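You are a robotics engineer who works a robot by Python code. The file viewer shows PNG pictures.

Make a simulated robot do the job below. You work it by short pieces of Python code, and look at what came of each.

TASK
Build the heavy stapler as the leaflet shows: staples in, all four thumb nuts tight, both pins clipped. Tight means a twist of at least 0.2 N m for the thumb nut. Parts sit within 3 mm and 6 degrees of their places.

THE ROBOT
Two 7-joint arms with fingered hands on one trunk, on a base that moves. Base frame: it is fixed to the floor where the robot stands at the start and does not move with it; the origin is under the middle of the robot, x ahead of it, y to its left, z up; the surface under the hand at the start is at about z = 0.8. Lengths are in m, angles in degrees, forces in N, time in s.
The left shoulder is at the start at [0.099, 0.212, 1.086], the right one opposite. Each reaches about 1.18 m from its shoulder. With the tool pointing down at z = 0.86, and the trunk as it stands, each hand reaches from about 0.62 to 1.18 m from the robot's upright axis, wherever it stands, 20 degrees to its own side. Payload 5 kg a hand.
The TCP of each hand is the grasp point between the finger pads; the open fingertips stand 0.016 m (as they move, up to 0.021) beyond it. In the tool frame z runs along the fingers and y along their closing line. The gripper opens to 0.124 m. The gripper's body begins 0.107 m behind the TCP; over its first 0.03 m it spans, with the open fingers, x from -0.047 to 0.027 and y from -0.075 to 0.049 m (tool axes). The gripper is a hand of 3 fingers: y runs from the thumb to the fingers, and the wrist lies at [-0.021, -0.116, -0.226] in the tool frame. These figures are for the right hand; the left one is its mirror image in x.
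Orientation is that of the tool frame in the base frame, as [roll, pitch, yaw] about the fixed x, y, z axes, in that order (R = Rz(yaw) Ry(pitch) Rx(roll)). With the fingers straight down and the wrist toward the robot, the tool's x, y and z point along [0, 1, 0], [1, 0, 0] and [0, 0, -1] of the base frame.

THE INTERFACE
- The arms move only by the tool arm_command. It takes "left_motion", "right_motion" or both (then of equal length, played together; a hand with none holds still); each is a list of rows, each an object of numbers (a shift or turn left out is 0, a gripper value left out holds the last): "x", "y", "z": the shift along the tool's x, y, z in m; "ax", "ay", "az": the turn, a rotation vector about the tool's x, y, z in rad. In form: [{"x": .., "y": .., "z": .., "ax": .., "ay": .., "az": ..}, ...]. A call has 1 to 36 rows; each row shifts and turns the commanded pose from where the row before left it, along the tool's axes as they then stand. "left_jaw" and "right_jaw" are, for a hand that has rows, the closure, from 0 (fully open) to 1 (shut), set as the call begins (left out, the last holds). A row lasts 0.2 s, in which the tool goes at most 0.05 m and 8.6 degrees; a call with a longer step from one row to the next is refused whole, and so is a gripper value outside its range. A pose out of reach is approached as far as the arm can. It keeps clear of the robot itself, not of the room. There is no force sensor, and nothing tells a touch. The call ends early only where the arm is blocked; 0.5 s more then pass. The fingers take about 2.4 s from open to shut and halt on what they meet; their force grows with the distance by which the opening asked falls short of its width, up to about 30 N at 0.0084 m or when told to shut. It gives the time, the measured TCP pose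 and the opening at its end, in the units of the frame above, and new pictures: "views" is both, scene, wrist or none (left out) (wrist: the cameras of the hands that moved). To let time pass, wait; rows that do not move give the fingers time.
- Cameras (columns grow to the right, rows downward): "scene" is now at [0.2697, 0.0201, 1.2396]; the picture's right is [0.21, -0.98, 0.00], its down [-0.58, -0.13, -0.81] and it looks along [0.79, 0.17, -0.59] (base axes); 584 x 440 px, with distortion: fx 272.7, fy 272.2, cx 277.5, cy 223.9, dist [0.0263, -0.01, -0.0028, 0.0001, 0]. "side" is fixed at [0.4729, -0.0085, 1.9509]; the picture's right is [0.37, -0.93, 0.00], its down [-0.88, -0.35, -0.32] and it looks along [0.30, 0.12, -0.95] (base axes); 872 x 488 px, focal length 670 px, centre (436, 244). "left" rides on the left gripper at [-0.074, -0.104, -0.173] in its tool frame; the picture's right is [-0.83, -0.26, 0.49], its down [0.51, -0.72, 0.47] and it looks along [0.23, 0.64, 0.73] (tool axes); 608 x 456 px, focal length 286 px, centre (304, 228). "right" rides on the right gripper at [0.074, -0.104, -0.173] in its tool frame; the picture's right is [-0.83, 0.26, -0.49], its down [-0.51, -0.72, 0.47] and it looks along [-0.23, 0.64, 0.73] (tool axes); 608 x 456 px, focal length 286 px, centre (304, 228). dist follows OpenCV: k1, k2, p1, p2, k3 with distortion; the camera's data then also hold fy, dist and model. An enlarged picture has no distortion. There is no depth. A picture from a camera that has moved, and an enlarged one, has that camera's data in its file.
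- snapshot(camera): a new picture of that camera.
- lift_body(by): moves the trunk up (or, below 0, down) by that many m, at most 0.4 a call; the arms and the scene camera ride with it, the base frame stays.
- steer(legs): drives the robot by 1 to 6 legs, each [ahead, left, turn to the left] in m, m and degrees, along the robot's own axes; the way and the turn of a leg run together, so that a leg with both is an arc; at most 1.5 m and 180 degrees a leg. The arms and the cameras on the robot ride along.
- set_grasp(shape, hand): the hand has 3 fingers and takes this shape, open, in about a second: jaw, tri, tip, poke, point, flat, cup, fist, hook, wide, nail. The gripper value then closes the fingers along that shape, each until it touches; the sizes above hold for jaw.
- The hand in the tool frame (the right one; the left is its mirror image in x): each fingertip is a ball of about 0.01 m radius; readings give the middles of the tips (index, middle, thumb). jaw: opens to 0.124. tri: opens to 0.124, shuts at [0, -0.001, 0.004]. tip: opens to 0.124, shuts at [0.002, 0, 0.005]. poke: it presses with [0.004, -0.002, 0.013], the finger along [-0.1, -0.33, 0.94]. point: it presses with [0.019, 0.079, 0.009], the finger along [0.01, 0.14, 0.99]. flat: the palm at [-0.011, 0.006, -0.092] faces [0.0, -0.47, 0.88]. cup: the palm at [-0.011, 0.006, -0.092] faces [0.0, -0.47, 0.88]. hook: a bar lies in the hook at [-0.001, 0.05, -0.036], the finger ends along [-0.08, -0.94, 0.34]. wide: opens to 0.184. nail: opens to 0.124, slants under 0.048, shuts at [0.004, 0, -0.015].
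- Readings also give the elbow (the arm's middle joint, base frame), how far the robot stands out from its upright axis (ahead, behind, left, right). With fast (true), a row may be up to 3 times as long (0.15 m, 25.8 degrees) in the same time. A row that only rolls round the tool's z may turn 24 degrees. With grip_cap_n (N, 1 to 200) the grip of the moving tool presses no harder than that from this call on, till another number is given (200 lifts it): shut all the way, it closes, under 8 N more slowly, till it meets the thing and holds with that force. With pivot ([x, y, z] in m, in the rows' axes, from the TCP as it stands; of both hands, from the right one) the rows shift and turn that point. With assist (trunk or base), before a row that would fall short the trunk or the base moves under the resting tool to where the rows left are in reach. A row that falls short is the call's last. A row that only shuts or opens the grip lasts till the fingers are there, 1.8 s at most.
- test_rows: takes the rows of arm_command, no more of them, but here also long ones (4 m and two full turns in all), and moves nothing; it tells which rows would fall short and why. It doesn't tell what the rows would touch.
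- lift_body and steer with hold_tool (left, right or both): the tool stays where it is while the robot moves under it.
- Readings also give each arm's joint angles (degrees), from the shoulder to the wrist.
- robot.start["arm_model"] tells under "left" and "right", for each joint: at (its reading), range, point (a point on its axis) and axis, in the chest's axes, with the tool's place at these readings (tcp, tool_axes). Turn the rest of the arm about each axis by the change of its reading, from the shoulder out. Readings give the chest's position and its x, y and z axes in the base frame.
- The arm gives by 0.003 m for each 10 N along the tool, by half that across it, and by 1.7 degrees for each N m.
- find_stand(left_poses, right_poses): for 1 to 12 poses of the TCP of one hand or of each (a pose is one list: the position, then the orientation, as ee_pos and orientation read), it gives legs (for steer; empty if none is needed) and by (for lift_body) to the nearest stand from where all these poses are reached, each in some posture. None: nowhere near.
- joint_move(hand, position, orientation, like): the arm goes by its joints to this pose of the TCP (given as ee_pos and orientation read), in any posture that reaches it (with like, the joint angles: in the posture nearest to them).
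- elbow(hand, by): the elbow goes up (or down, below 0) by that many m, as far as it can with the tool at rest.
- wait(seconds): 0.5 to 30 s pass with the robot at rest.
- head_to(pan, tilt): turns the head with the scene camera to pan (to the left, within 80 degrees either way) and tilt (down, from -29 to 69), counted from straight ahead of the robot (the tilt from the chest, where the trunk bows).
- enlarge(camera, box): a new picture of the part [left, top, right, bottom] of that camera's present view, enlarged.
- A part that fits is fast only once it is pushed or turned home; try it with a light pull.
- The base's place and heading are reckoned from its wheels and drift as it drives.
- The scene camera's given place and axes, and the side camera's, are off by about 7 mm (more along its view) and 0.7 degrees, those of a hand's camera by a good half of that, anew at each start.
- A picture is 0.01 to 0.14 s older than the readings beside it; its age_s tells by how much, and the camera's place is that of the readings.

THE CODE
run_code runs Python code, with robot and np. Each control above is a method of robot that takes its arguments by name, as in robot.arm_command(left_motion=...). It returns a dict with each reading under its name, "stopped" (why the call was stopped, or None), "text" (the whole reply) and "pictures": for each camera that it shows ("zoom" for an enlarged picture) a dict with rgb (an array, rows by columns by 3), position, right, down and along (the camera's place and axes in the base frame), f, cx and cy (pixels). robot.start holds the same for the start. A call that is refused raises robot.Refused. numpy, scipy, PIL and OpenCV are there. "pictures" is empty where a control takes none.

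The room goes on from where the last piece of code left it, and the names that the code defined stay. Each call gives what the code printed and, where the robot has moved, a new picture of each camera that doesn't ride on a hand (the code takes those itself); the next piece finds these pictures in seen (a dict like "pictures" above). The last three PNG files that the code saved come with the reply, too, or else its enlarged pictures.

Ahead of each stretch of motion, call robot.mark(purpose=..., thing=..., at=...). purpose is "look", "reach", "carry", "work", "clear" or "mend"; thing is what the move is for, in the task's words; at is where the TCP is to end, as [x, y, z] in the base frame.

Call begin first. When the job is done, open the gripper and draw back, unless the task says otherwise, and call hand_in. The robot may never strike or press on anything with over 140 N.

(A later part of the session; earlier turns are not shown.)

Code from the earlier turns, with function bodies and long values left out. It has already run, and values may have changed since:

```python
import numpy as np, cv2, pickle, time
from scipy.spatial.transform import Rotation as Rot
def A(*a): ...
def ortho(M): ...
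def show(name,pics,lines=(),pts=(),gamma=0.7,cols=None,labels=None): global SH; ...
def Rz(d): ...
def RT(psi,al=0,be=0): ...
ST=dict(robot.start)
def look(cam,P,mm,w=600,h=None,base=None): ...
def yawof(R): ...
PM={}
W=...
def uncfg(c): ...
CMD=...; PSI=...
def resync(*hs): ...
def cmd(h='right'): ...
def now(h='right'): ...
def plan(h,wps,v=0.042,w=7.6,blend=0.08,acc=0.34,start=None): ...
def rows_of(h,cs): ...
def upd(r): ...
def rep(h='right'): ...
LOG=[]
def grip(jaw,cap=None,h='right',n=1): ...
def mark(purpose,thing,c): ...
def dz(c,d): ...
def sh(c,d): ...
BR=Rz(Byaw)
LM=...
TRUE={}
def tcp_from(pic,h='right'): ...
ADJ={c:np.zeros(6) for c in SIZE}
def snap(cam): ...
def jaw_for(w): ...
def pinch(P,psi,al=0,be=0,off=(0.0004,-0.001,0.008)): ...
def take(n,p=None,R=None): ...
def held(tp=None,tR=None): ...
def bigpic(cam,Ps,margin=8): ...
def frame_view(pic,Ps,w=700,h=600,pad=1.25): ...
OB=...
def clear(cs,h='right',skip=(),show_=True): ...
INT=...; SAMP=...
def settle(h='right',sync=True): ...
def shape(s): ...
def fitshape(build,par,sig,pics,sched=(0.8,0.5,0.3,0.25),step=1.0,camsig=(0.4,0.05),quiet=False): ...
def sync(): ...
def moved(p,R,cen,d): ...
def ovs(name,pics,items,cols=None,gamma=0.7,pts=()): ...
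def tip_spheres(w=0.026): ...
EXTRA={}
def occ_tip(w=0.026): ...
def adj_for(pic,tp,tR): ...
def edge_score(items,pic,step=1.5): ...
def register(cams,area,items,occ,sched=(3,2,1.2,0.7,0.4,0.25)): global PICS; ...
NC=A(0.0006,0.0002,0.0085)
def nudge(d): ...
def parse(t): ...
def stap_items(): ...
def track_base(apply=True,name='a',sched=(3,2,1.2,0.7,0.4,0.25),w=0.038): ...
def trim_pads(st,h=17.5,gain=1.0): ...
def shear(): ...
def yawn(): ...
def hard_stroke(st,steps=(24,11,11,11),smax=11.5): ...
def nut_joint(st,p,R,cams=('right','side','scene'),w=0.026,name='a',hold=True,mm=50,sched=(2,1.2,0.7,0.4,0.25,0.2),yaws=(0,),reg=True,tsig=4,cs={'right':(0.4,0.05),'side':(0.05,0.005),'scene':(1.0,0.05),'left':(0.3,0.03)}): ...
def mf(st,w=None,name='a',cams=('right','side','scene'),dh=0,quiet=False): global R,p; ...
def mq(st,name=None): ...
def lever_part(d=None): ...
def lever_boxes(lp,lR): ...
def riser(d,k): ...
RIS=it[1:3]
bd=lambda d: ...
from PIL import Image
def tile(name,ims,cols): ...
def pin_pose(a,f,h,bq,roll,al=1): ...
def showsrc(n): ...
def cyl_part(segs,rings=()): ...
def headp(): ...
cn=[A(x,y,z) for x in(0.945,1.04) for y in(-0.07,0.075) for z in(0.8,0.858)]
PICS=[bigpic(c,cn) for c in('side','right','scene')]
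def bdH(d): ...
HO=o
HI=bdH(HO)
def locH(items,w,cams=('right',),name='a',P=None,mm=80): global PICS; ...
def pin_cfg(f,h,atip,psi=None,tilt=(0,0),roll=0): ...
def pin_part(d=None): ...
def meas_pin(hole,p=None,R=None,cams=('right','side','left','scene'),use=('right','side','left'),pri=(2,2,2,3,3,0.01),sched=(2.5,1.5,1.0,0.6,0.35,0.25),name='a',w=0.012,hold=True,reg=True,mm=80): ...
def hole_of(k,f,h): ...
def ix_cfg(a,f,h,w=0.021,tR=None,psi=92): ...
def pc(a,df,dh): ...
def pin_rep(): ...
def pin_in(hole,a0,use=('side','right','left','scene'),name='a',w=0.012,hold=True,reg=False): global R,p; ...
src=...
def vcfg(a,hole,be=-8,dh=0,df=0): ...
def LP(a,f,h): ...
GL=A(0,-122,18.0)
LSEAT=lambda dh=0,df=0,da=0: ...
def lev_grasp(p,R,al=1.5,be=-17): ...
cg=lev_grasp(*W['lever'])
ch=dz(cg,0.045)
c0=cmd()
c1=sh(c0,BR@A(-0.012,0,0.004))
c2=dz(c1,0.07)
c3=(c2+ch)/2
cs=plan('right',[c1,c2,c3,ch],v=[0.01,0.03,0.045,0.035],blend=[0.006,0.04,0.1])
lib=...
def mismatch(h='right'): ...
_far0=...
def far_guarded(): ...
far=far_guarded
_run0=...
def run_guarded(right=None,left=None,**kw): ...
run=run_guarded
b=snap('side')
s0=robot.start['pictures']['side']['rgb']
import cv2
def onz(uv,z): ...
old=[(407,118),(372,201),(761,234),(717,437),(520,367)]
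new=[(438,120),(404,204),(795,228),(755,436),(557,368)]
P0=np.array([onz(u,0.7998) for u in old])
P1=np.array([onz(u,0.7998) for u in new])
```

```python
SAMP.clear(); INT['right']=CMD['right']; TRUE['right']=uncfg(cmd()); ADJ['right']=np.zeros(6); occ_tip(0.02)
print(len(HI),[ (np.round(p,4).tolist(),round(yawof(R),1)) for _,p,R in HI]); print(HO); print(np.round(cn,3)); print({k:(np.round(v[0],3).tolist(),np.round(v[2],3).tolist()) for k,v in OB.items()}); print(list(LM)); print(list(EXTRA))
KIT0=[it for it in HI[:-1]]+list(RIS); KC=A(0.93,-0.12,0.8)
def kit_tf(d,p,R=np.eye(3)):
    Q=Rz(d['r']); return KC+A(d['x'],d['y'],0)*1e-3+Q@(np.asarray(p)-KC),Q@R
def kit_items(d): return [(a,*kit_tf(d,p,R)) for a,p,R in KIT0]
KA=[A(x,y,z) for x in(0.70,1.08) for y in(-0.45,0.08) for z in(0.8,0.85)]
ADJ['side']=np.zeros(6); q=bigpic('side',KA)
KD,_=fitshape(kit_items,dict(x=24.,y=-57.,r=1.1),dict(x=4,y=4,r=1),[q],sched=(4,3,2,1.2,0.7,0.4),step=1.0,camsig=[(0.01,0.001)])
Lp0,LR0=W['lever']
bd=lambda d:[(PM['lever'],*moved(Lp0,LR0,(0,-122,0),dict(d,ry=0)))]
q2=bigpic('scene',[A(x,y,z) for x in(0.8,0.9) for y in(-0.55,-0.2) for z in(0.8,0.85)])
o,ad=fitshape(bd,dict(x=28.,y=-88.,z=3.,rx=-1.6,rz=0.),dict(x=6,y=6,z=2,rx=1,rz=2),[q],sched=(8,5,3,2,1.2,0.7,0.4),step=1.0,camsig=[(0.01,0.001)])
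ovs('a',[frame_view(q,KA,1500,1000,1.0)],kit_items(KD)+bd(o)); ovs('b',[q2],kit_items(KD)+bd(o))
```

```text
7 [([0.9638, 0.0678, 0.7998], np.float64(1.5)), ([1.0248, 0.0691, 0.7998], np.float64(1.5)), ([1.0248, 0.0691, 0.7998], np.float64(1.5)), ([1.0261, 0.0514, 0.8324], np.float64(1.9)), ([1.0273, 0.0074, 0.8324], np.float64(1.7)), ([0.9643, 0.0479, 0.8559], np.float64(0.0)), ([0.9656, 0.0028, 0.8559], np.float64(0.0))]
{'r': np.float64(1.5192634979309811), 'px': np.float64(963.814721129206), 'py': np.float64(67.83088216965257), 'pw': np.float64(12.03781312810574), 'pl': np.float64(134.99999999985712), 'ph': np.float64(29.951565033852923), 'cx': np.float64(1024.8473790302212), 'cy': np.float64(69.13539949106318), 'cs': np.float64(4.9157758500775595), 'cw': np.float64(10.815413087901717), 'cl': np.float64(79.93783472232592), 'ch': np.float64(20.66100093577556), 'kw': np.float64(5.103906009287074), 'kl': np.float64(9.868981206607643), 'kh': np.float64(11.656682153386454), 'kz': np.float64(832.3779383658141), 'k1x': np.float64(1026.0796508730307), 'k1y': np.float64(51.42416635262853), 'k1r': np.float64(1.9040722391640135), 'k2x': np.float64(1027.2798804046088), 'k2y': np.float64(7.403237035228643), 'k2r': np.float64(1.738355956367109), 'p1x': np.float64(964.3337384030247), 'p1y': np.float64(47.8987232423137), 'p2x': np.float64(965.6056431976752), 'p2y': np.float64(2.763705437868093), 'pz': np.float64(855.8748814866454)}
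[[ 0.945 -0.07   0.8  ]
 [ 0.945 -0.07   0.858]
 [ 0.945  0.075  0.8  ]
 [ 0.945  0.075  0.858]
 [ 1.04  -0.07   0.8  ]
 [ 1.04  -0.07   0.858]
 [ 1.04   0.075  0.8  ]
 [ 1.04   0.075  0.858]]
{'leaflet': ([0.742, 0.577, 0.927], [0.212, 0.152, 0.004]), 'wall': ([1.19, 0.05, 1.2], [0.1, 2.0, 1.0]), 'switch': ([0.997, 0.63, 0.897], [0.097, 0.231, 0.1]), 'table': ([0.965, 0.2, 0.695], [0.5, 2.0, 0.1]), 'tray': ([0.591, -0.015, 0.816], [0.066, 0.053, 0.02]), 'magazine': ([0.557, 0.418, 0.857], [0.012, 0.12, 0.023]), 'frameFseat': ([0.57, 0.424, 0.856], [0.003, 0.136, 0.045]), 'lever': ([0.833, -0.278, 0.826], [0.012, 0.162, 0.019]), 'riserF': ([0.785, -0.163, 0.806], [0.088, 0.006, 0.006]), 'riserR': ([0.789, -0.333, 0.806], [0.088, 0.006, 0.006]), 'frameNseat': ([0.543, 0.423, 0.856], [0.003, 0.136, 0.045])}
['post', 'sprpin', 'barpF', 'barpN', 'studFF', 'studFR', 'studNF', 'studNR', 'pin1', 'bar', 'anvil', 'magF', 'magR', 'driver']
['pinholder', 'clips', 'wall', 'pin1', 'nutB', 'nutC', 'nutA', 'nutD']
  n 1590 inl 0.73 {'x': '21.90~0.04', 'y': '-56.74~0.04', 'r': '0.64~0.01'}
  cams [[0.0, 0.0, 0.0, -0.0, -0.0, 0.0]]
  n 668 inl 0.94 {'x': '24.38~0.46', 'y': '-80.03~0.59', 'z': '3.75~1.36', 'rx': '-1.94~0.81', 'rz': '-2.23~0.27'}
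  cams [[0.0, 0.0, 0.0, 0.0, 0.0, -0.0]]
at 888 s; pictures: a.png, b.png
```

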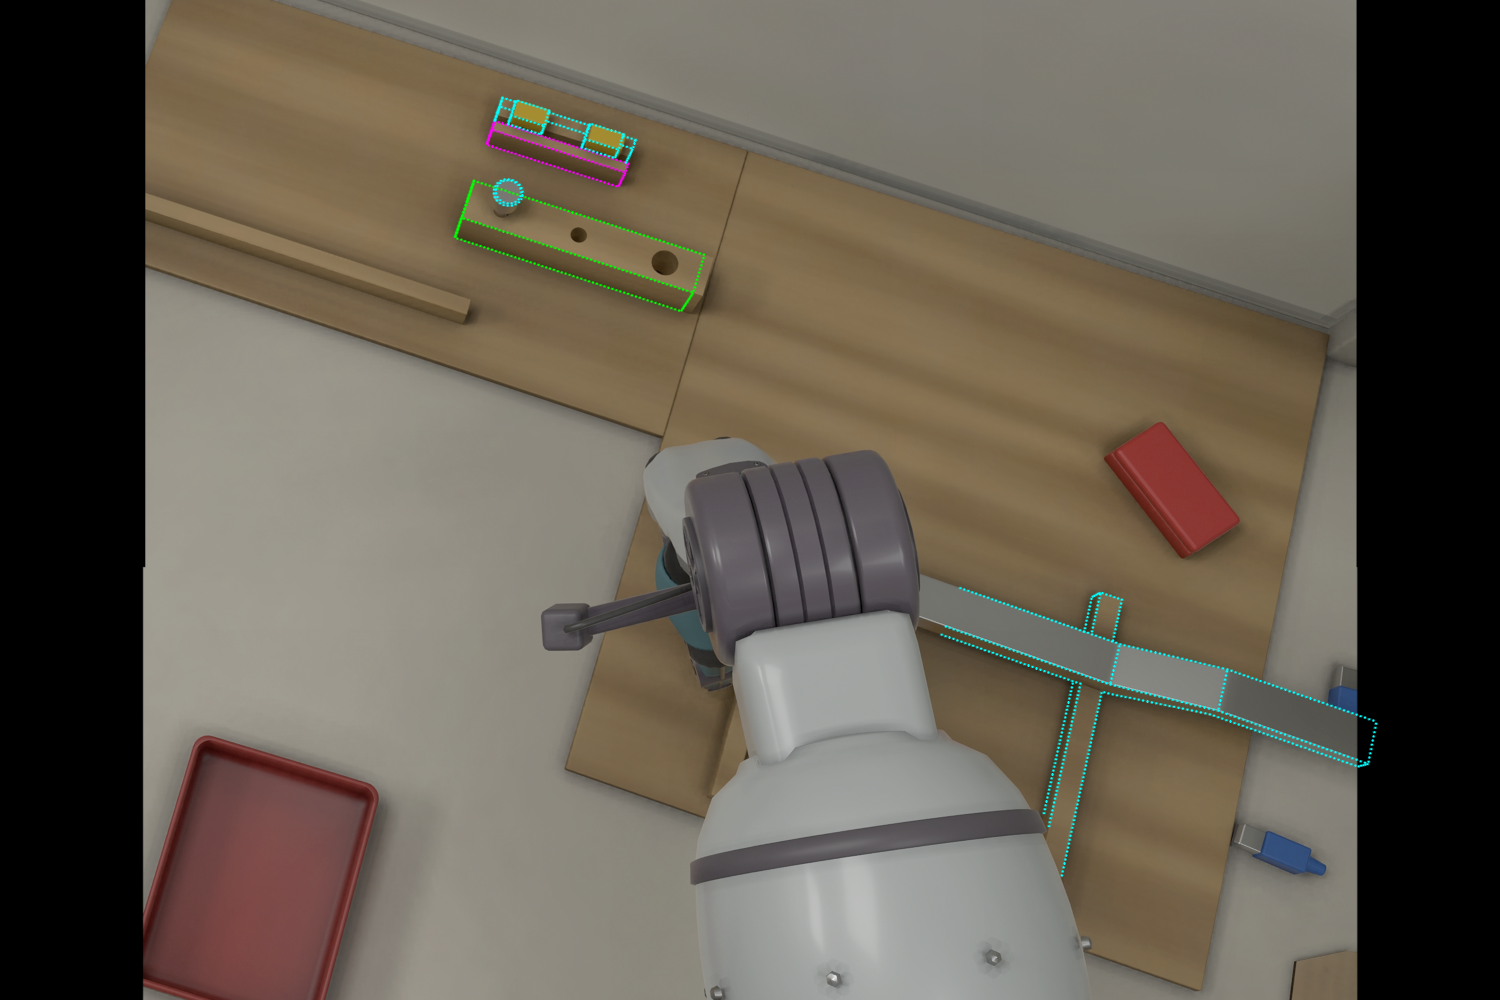

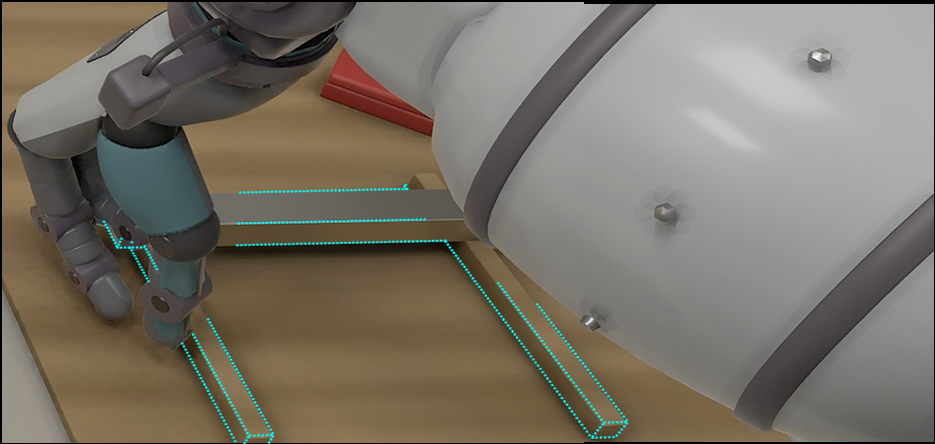

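```python
p_,R_=bd(o)[0][1:]; print(p_,Rot.from_matrix(R_).as_euler('xyz',degrees=True))
R0_=Rz(yawof(R_)); p0_=A(p_[0],p_[1],0.8112)
bd2=lambda d:[(PM['lever'],p0_+A(d['x'],d['y'],0)*1e-3,Rz(d['r'])@R0_)]
o2,_=fitshape(bd2,dict(x=0.,y=0.,r=0.),dict(x=3,y=3,r=1),[q],sched=(2,1.2,0.7,0.4),step=1.0,camsig=[(0.01,0.001)])
W['lever']=bd2(o2)[0][1:]; print(W['lever'][0],yawof(W['lever'][1]))
OB0={k:OB[k] for k in('riserF','riserR')}
for k in OB0: OB[k]=(*kit_tf(KD,*OB0[k][:2]),)+tuple(OB0[k][2:])
OB['lever']=(LP(0,-72,17),W['lever'][1])+tuple(OB['lever'][2:])
cg=lev_grasp(*W['lever']); ch=dz(cg,0.045)
c0=cmd(); c1=sh(c0,A(0,0.008,0.02)); c2=sh(c0,A(0,0.008,0.075)); c2[4]=-12; c2[3]=14
cs=plan('right',[c1,c2,ch],v=[0.012,0.025,0.035],blend=[0.008,0.03]); clear(cs[3:]); print(np.round(cs,3)[::2],mismatch())
mark('mend','lever',ch); run(right=cs)
shape('tri')
```

```text
[ 0.858  -0.2879  0.8096] [-0.2945  0.0336  1.0862]
  n 669 inl 0.94 {'x': '-0.53~0.06', 'y': '0.45~0.11', 'r': '0.10~0.02'}
  cams [[0.0, -0.0, 0.0, 0.0, 0.0, -0.0]]
[ 0.8575 -0.2875  0.8112] 1.1839357940288477
   clear {'lever': (0.015, 'tip', 9), 'riserF': (0.053, 'tip', 0), 'riserR': (0.052, 'tip', 8)} q [ 73  61 -49  80  47 -55  13] ikerr 0.0
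[[  0.797  -0.188   0.831  20.331 -22.718 -11.418]
 [  0.797  -0.182   0.855  19.163 -20.74  -11.418]
 [  0.8    -0.193   0.896  13.714 -11.917 -11.692]
 [  0.818  -0.257   0.894   9.753  -7.526 -13.268]
 [  0.836  -0.321   0.889   6.114  -3.693 -14.853]
 [  0.853  -0.383   0.884   2.595   0.013 -16.385]
 [  0.86   -0.408   0.882   1.184   1.5   -17.   ]] (np.float64(0.0), np.float64(0.0))
Traceback (most recent call last):
  File "code367", line 12, in <module>
    mark('mend','lever',ch); run(right=cs)
                             ~~~^^^^^^^^^^
RecursionError: maximum recursion depth exceeded
at 888 s; pictures: none, as the robot has not moved
```

```python
i=src.rfind('def run('); j=src.find('\ndef ',i+5); body=src[i:j]
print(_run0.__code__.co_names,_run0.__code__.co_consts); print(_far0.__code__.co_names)
lib2='''
def run(right=None,left=None,rj=None,lj=None,cap=None,quiet=False,**kw):
    pl={h:list(c) for h,c in (('right',right),('left',left)) if c is not None}
    n=max(len(c) for c in pl.values())
    for h in pl:
        d,a=mismatch(h)
        if d>12 or a>3.5: raise RuntimeError('pose bookkeeping off by %.1f mm %.1f deg'%(d,a))
    for h in pl: pl[h]+= [pl[h][-1]]*(n-len(pl[h])); ADJ[h]=np.zeros(6)
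    nch=(n+35)//36; per=int(np.ceil(n/nch))
    for k in range(0,n,per):
        a=dict(kw); ends={}
        for h,c in pl.items(): a[h+'_motion'],ends[h]=rows_of(h,c[k:k+per])
        if k==0:
            if rj is not None: a['right_jaw']=float(rj)
            if lj is not None: a['left_jaw']=float(lj)
            if cap is not None: a['grip_cap_n']=cap
        r=upd(robot.arm_command(**a)); LOG.append(r['text'])
        for h in pl:
            p0,R0=CMD[h]; p1,R1=ends[h]; pi,Ri=INT[h]; INT[h]=(pi+Ri@R0.T@(p1-p0),ortho(Ri@R0.T@R1))
            CMD[h]=ends[h]; PSI[h]=pl[h][k:k+per][-1][3]
        off=any(mismatch(h)[0]>12 or mismatch(h)[1]>3.5 for h in pl)
        if r.get('stopped') or 'short' in r['text'] or off:
            print(r['text'][-400:])
            for h in pl: rep(h); resync(h); INT[h]=CMD[h]
            SAMP.clear(); raise RuntimeError('stopped or short')
    if not quiet:
        for h in pl: rep(h)
    return r
'''
open('mylib19.py','w').write(lib2); exec(lib2)
print([t[-200:] for t in LOG if 'short' in t][-2:])
```

```text
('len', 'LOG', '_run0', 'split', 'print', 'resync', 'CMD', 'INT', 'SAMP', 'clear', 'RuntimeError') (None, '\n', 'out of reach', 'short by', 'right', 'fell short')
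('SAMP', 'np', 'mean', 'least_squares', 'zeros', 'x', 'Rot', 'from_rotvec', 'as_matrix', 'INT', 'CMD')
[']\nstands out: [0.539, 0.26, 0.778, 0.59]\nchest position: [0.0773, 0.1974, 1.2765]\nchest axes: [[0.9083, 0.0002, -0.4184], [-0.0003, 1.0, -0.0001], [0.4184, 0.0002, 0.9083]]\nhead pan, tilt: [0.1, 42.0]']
at 888 s; pictures: none, as the robot has not moved
```

```python
exec(lib2.replace("'short' in r['text']","'short' in r['text'] or 'out of reach' in r['text']"))
mark('mend','lever',ch); run(right=cs)
shape('tri')
showsrc('tip_spheres'); print(tip_spheres(0.04))
show('a',[look('side',LP(0,-80,10),380,1000,700),look('scene',LP(0,-80,10),380,1000,700)]); show('b',[snap('right')])
```

```text
-54.9, 13.3]
right_elbow: [0.2989, -0.4227, 1.111]
right joints allow a turn about the tool's z of: [160.0, -100.0]
trunk travel left (down, up): [-0.459, 0.104]
robot x, y, heading: [0.0334, 0.1953, 0.2]
stands out: [0.878, 0.26, 0.778, 0.709]
chest position: [0.078, 0.1981, 1.2745]
chest axes: [[0.9074, 0.0003, -0.4203], [-0.0003, 1.0, 0.0], [0.4203, 0.0001, 0.9074]]
head pan, tilt: [0.1, 42.0]
right at [ 0.8598 -0.4061  0.8688] [  1.3   0.9 -17.4] err mm/deg [  0.3   1.5 -13.7   0.2  -0.6  -0.4] w 0.0164 q [ 72  61 -49  80  46 -55  13] elb [ 0.3  -0.42  1.11] t 892.0
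Traceback (most recent call last):
  File "code369", line 2, in <module>
    mark('mend','lever',ch); run(right=cs)
                             ~~~^^^^^^^^^^
RuntimeError: stopped or short
at 892 s; pictures: scene, side
```

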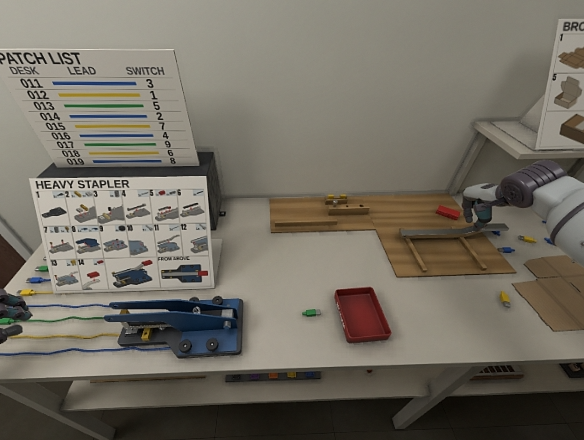

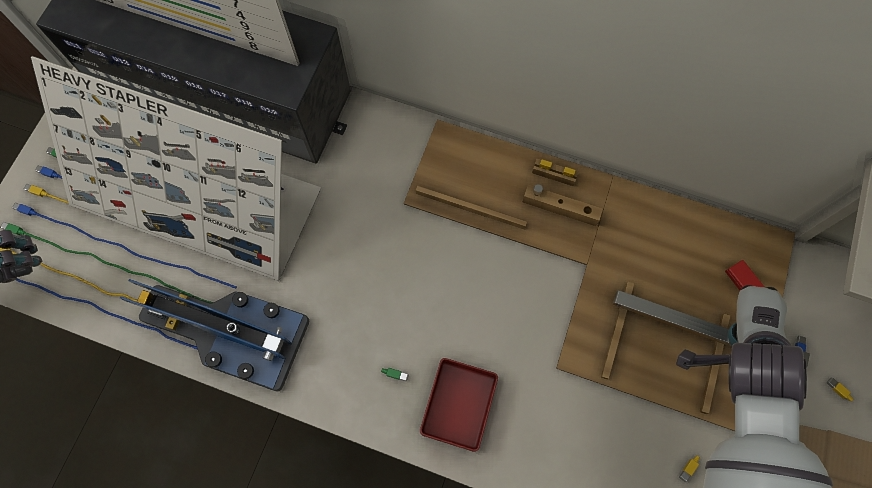

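```python
mark('reach','lever',cg); shape('tri')
TRUE['right']=uncfg(cmd()); ADJ['right']=adj_for(snap('right'),*uncfg(cmd())); occ_tip(0.124)
LEVA=[LP(a,f,h) for a in(-60,40) for f in(-235,90) for h in(-10,35)]
items=[(PM['lever'],*W['lever'])]+kit_items(KD)[-2:]
register(('right','side','scene'),LEVA,items,lambda:occ_tip(0.124)); settle(sync=False)
ovs('a',[frame_view(q,LEVA,800,600,1.0) for q in PICS],items,cols=2)
show('b',[look('right',LP(0,-90,5),120,900,700),look('scene',LP(0,-100,5),120,900,700)])
```

```text
tri [[0.0105, 0.0712, 0.0044], [-0.0125, 0.0662, 0.005], [-0.0005, -0.0714, 0.0022]] 0.1134
   reg  right 672/1230 side 718/1059 scene 704/1325
   true right [ 0.8596 -0.407   0.867 ] [  1.45   0.92 -17.3 ] true-cmd [-0.18 -0.94 -1.83  0.1   0.    0.07]
at 913 s; pictures: scene, side, a.png, b.png
```

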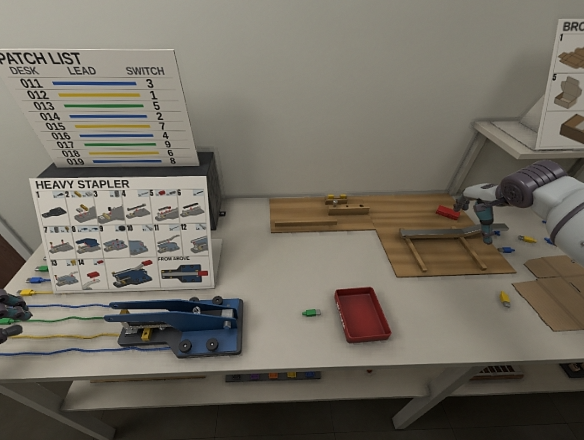

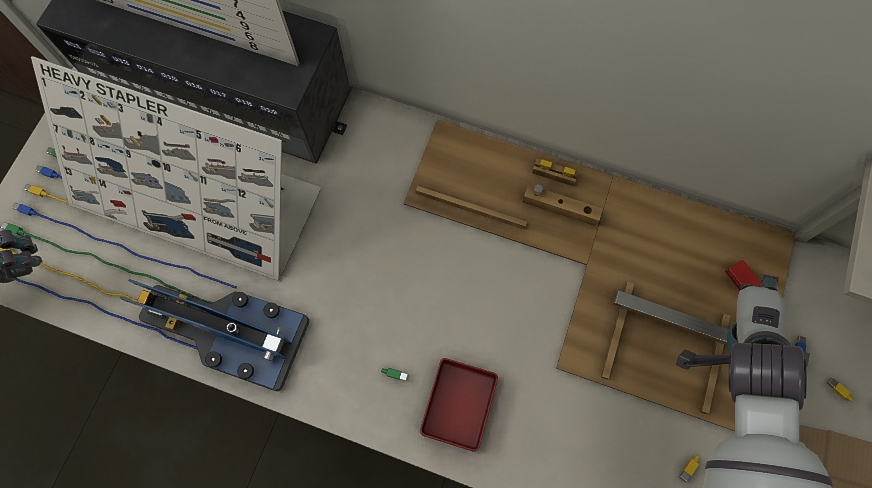

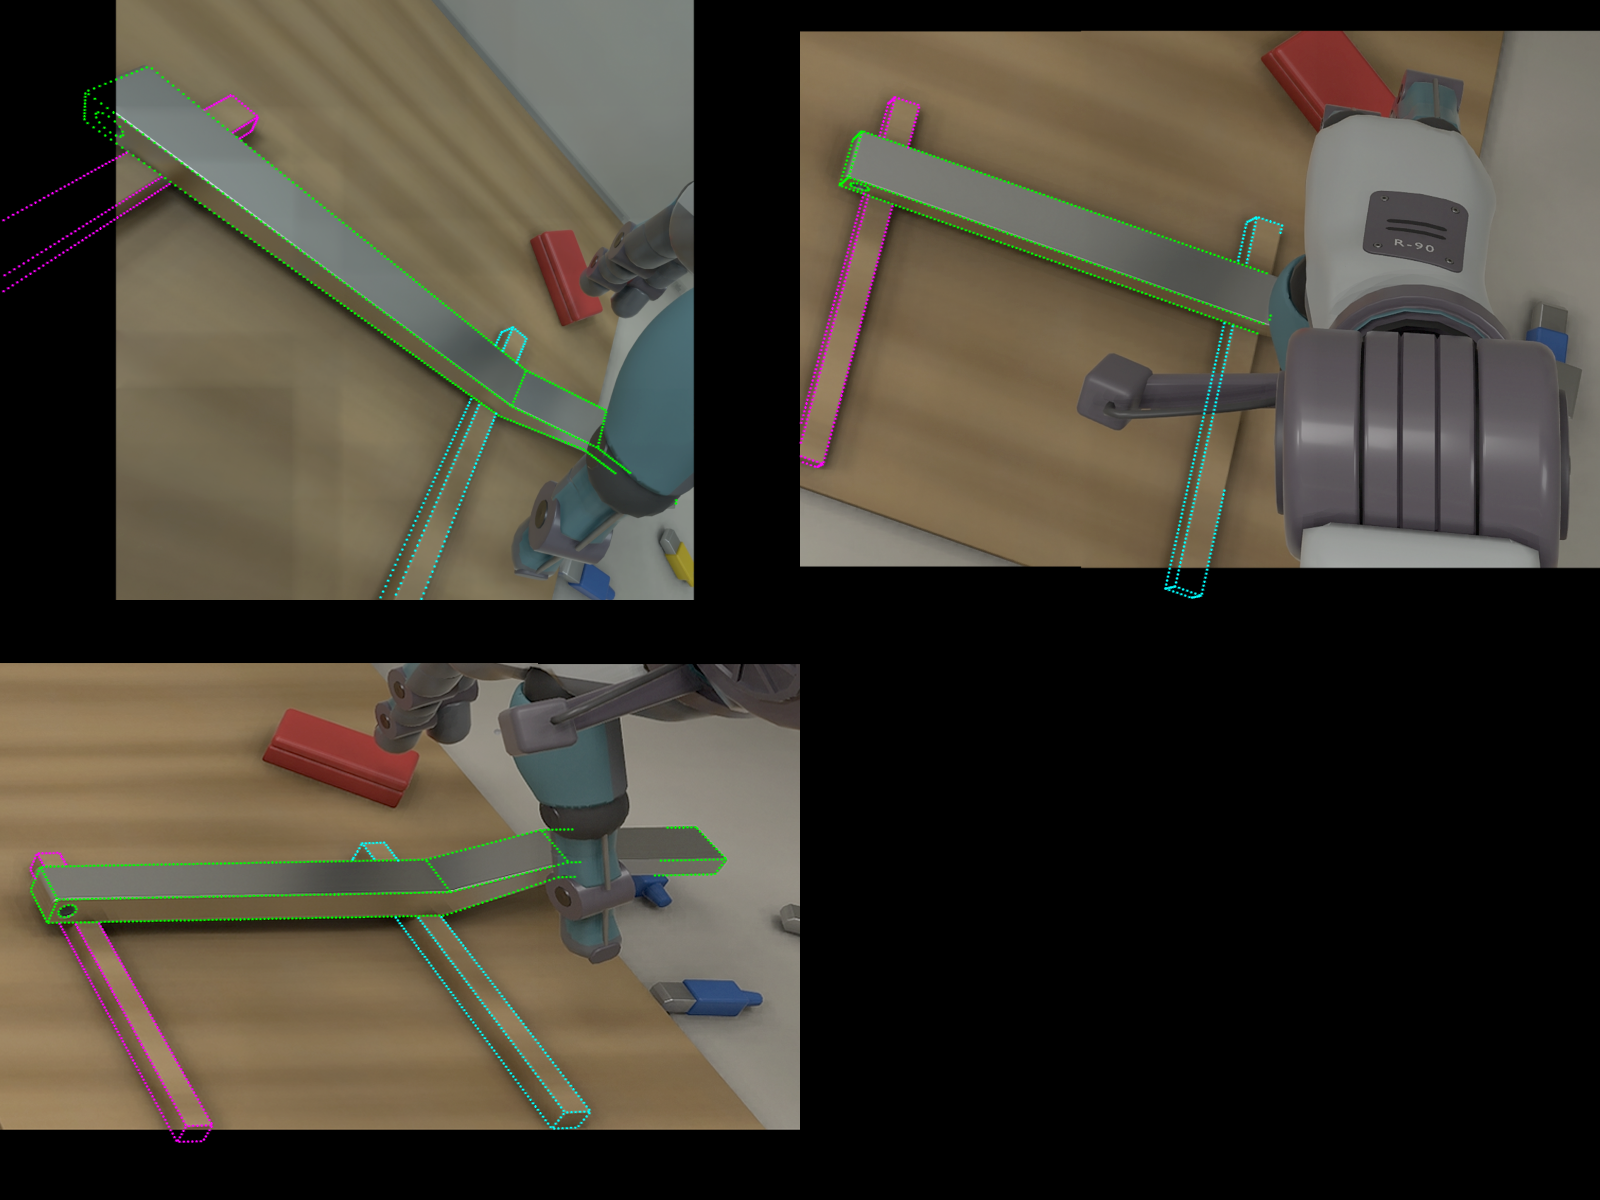

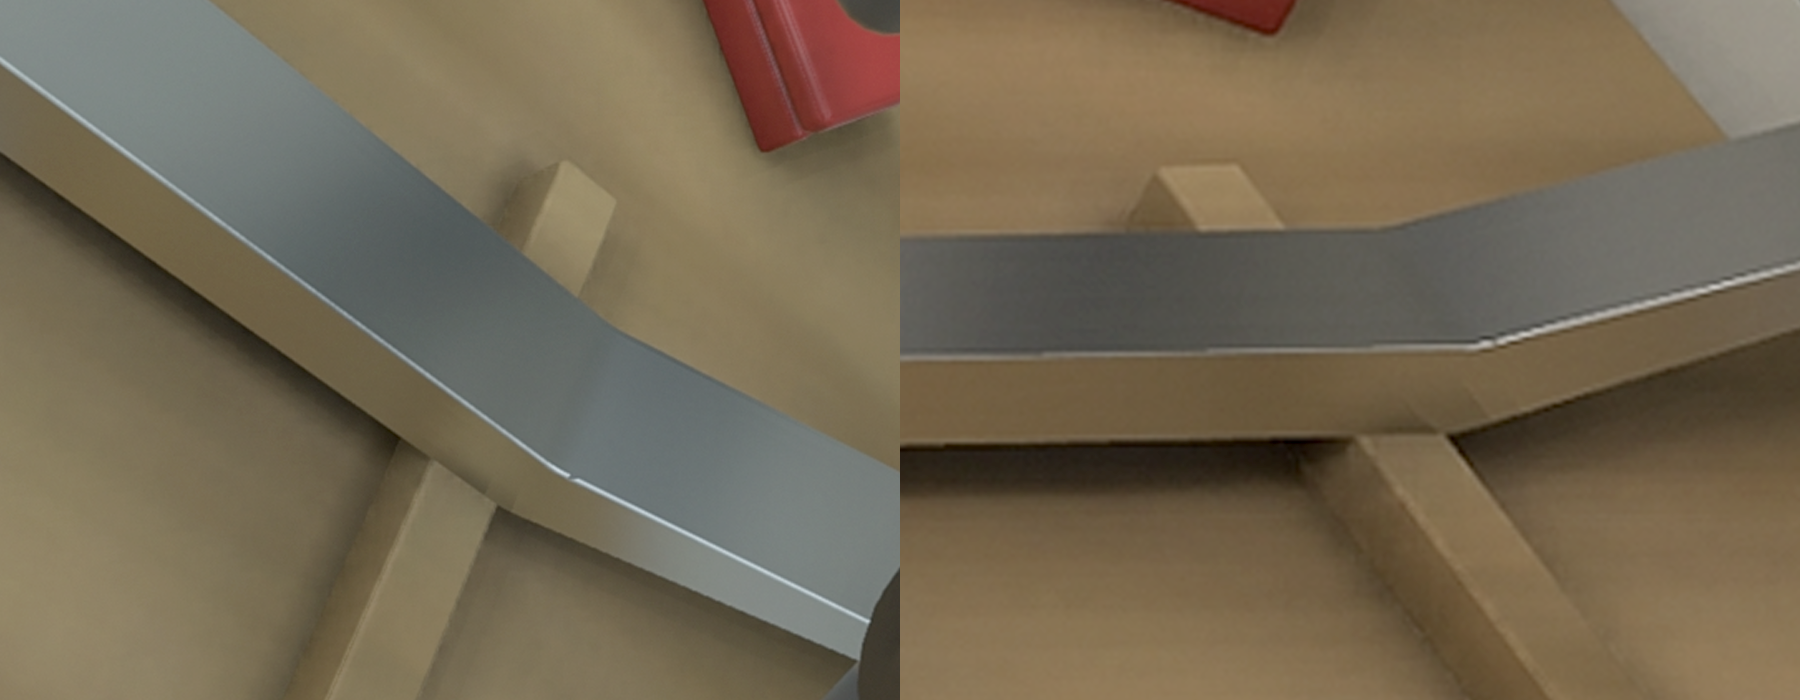

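```python
sync(); GL=A(0,-121,17.0); cg=lev_grasp(*W['lever']); mark('reach','lever',cg)
cs=plan('right',[cg],v=0.006)+[cg]; run(right=cs,rj=jaw_for(0.036),cap=200)
register(('right',),LEVA,items,lambda:occ_tip(0.036)); settle(sync=False)
tp,tR=TRUE['right']; print('pads in lever',(tp+tR@NC-W['lever'][0])@W['lever'][1]*1e3,ST['right_fingertips'])
show('a',[look('right',LP(0,-115,12),110,800,700),look('scene',LP(0,-115,12),110,800,700)])
```

```text
right at [ 0.8606 -0.4057  0.8382] [  0.9   1.4 -16.9] err mm/deg [ 1.1  0.9  1.7 -0.3 -0.1  0.1] w 0.0371 q [ 70  60 -49  79  44 -52  15] elb [ 0.3  -0.42  1.1 ] t 915.4
   reg  right 625/1125
   true right [ 0.8601 -0.4061  0.8371] [  0.98   1.2  -16.66] true-cmd [ 0.63  0.38  0.64 -0.21 -0.3   0.34]
pads in lever [   0.589  -120.5846   17.631 ] [[0.0121, 0.0258, 0.005], [-0.0128, 0.0279, 0.0037], [0.0007, -0.0253, 0.0035]]
at 915 s; pictures: scene, side, a.png
```

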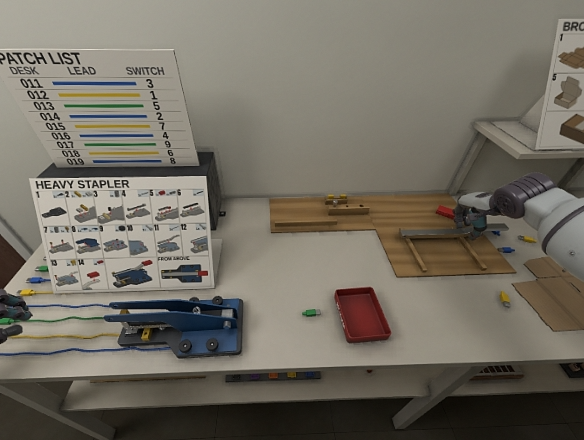

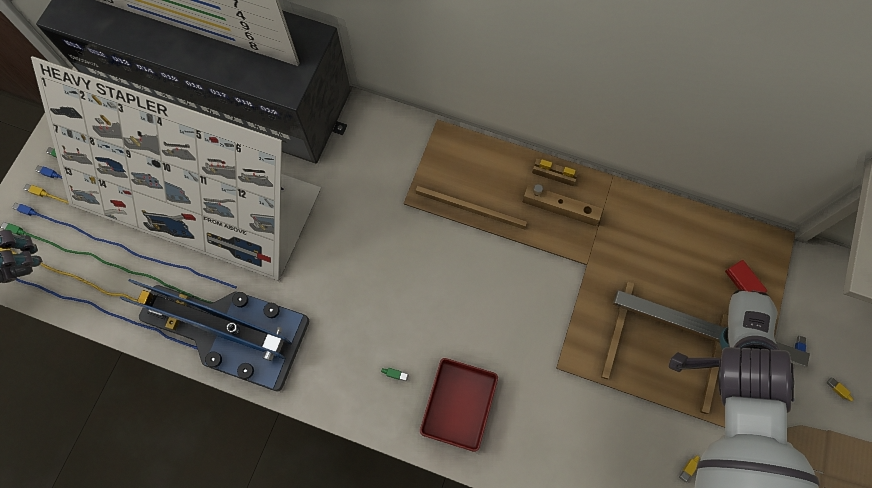

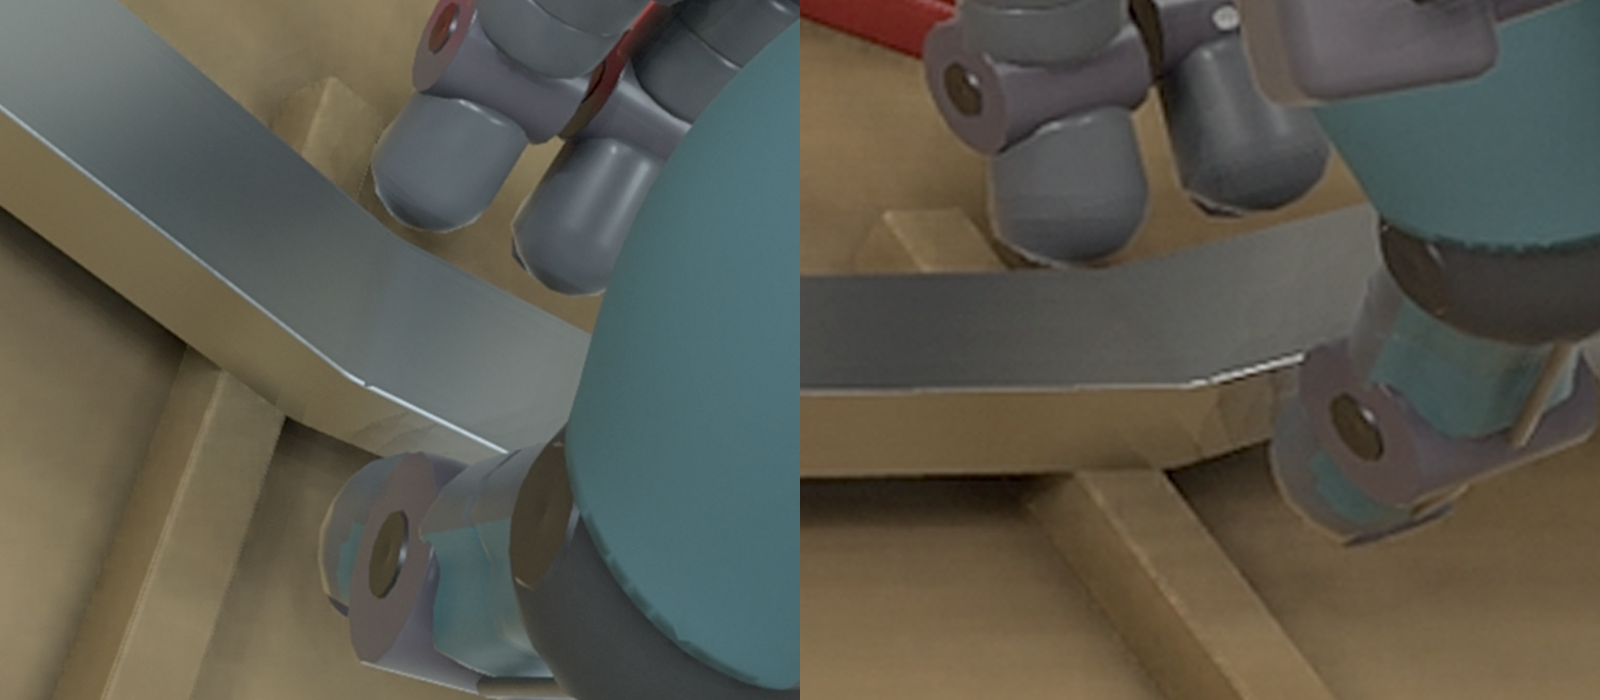

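```python
c=dz(cmd(),-0.0017); run(right=[c],quiet=True); grip(1.0,cap=200,n=3)
register(('right',),LEVA,kit_items(KD)[-2:]+[(PM['lever'],*W['lever'])],lambda:occ_tip(0.023)); settle(sync=False)
CUR='lever'; take('lever')
c=dz(cmd(),0.015); mark('carry','lever',lev_grasp(*LSEAT())); run(right=plan('right',[c],v=0.004)+[c]); print(ST['right_fingertips'])
TRUE['right']=uncfg(cmd()); occ_tip(0.023)
ovs('a',[look('scene',LP(0,-60,15),340,1500,600)],[(PM['lever'],*held())])
show('b',[look('right',LP(0,-115,25),110,800,700),look('scene',LP(0,-115,25),110,800,700)])
```

```text
right at [ 0.8613 -0.4065  0.837 ] [  0.9   1.3 -17. ] err mm/deg [ 1.8  0.1  2.3 -0.3 -0.2  0. ] w 0.0166 q [ 70  60 -49  78  44 -52  14] elb [ 0.3  -0.42  1.1 ] t 918.5
   tips [[12.1, 17.6, 5.6], [-11.7, 17.0, 5.2], [0.3, -21.0, 2.6]]
   reg  right 559/1106
   true right [ 0.8601 -0.4073  0.8349] [  0.72   1.21 -16.67] true-cmd [ 0.59 -0.76  0.1  -0.47 -0.29  0.33]
right at [ 0.8617 -0.4084  0.8543] [  0.8   1.4 -17.1] err mm/deg [ 2.2 -1.9  4.5 -0.4 -0.1 -0.1] w 0.0165 q [ 71  61 -48  79  45 -54  14] elb [ 0.3  -0.42  1.1 ] t 919.8
[[0.0108, 0.0176, 0.0048], [-0.0124, 0.0181, 0.0037], [0.0008, -0.0202, 0.0027]]
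at 920 s; pictures: scene, side, a.png, b.png
```

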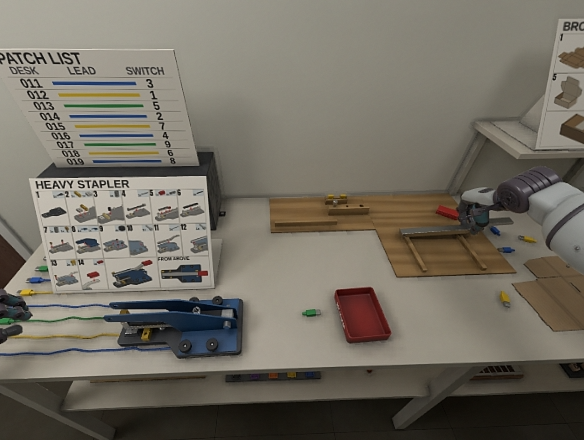

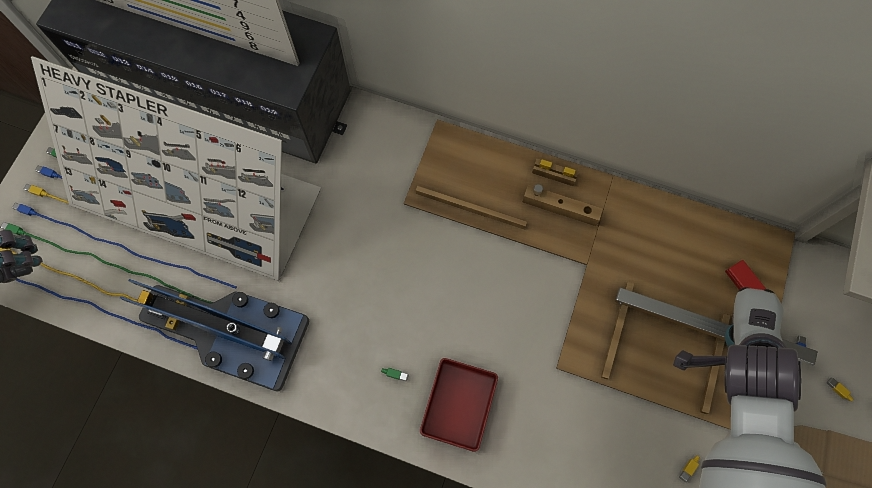

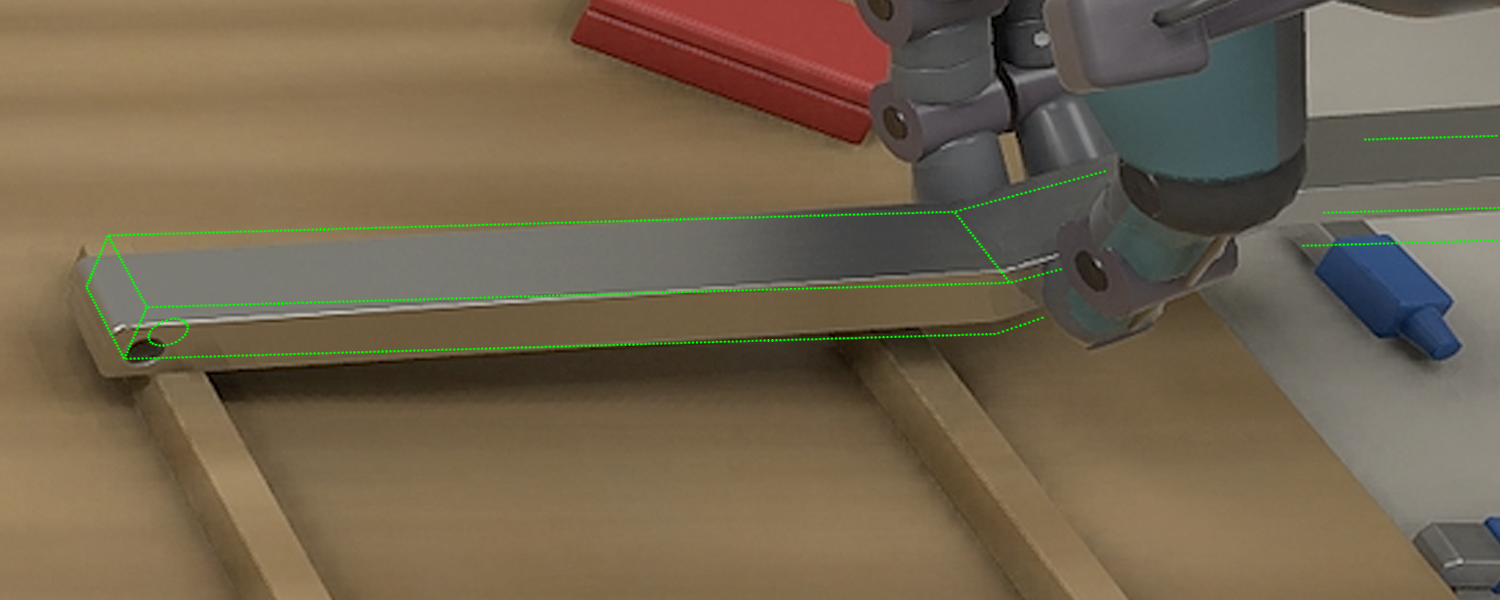

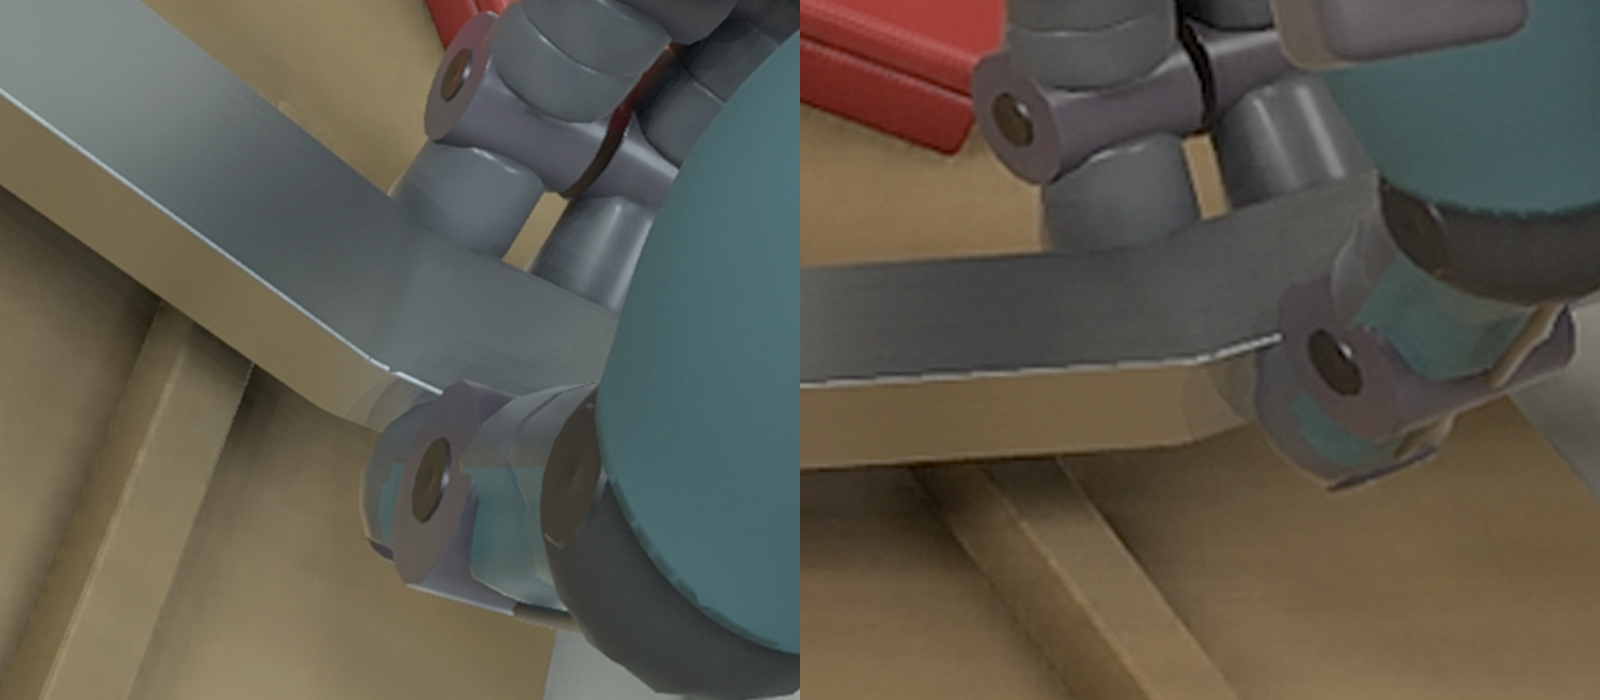

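```python
def meas_lev(p,R,cams=('right','side','scene'),fixed=None,area=None,sched=(4,3,2,1.2,0.7,0.4,0.25),name='a',reg=True,hold=True,pri=(3,3,3,3,3,2),w=0.023):
    global PICS
    if reg: register(cams,area,fixed,lambda:occ_tip(w))
    else: PICS=[bigpic(c,area) for c in cams]
    bd=lambda d:[(PM['lever'],*moved(p,R,GL,d))]+fixed
    cs={'right':(0.5,0.08),'side':(0.05,0.005),'scene':(0.5,0.05),'left':(0.3,0.03)}
    o,ad=fitshape(bd,dict(x=0.,y=0.,z=0.,rx=0.,ry=0.,rz=0.),dict(zip(('x','y','z','rx','ry','rz'),pri)),PICS,sched=sched,step=1.0,camsig=[cs[c] for c in cams],quiet=True)
    for q,a,c in zip(PICS,ad,cams):
        q.adj=a
        if c=='right': ADJ['right']=a.copy(); TRUE['right']=tcp_from(q)
    it=bd(o); p,R=it[0][1:]; W['lever']=(p,R)
    if hold: take('lever',p,R)
    tp,tR=TRUE['right']
    print('   lever',np.round(p,4),'pitch/roll/yaw',np.round(Rot.from_matrix(R).as_euler('xyz',degrees=True),2),'in tool',np.round(Rot.from_matrix(tR.T@R@RT(0,0,0)).as_euler('xyz',degrees=True),2),'pads',np.round((tp+tR@NC-p)@R*1e3,1),[int(edge_score(it[:1],q)[0]) for q in PICS])
    if name: ovs(name,[frame_view(q,area,800,600,1.0) for q in PICS],it,cols=2)
    return p,R
p,R=held(); p,R=moved(p,R,GL,dict(x=0,y=0,z=2,rx=-2.5,ry=0,rz=0))
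p,R=meas_lev(p,R,fixed=kit_items(KD)[-2:],area=LEVA)
print('nose bottom z',(p+R@A(0,0.07,0))[2])
```

```text
reg  right 166/761 side 308/635 scene 334/788
   lever [ 0.8618 -0.2894  0.8182] pitch/roll/yaw [-5.16 -0.35 -0.09] in tool [ 1.53 12.13  0.88] pads [   0.4 -122.2   15.2] [420, 421, 416]
nose bottom z 0.8119015141601126
at 920 s; pictures: a.png
```

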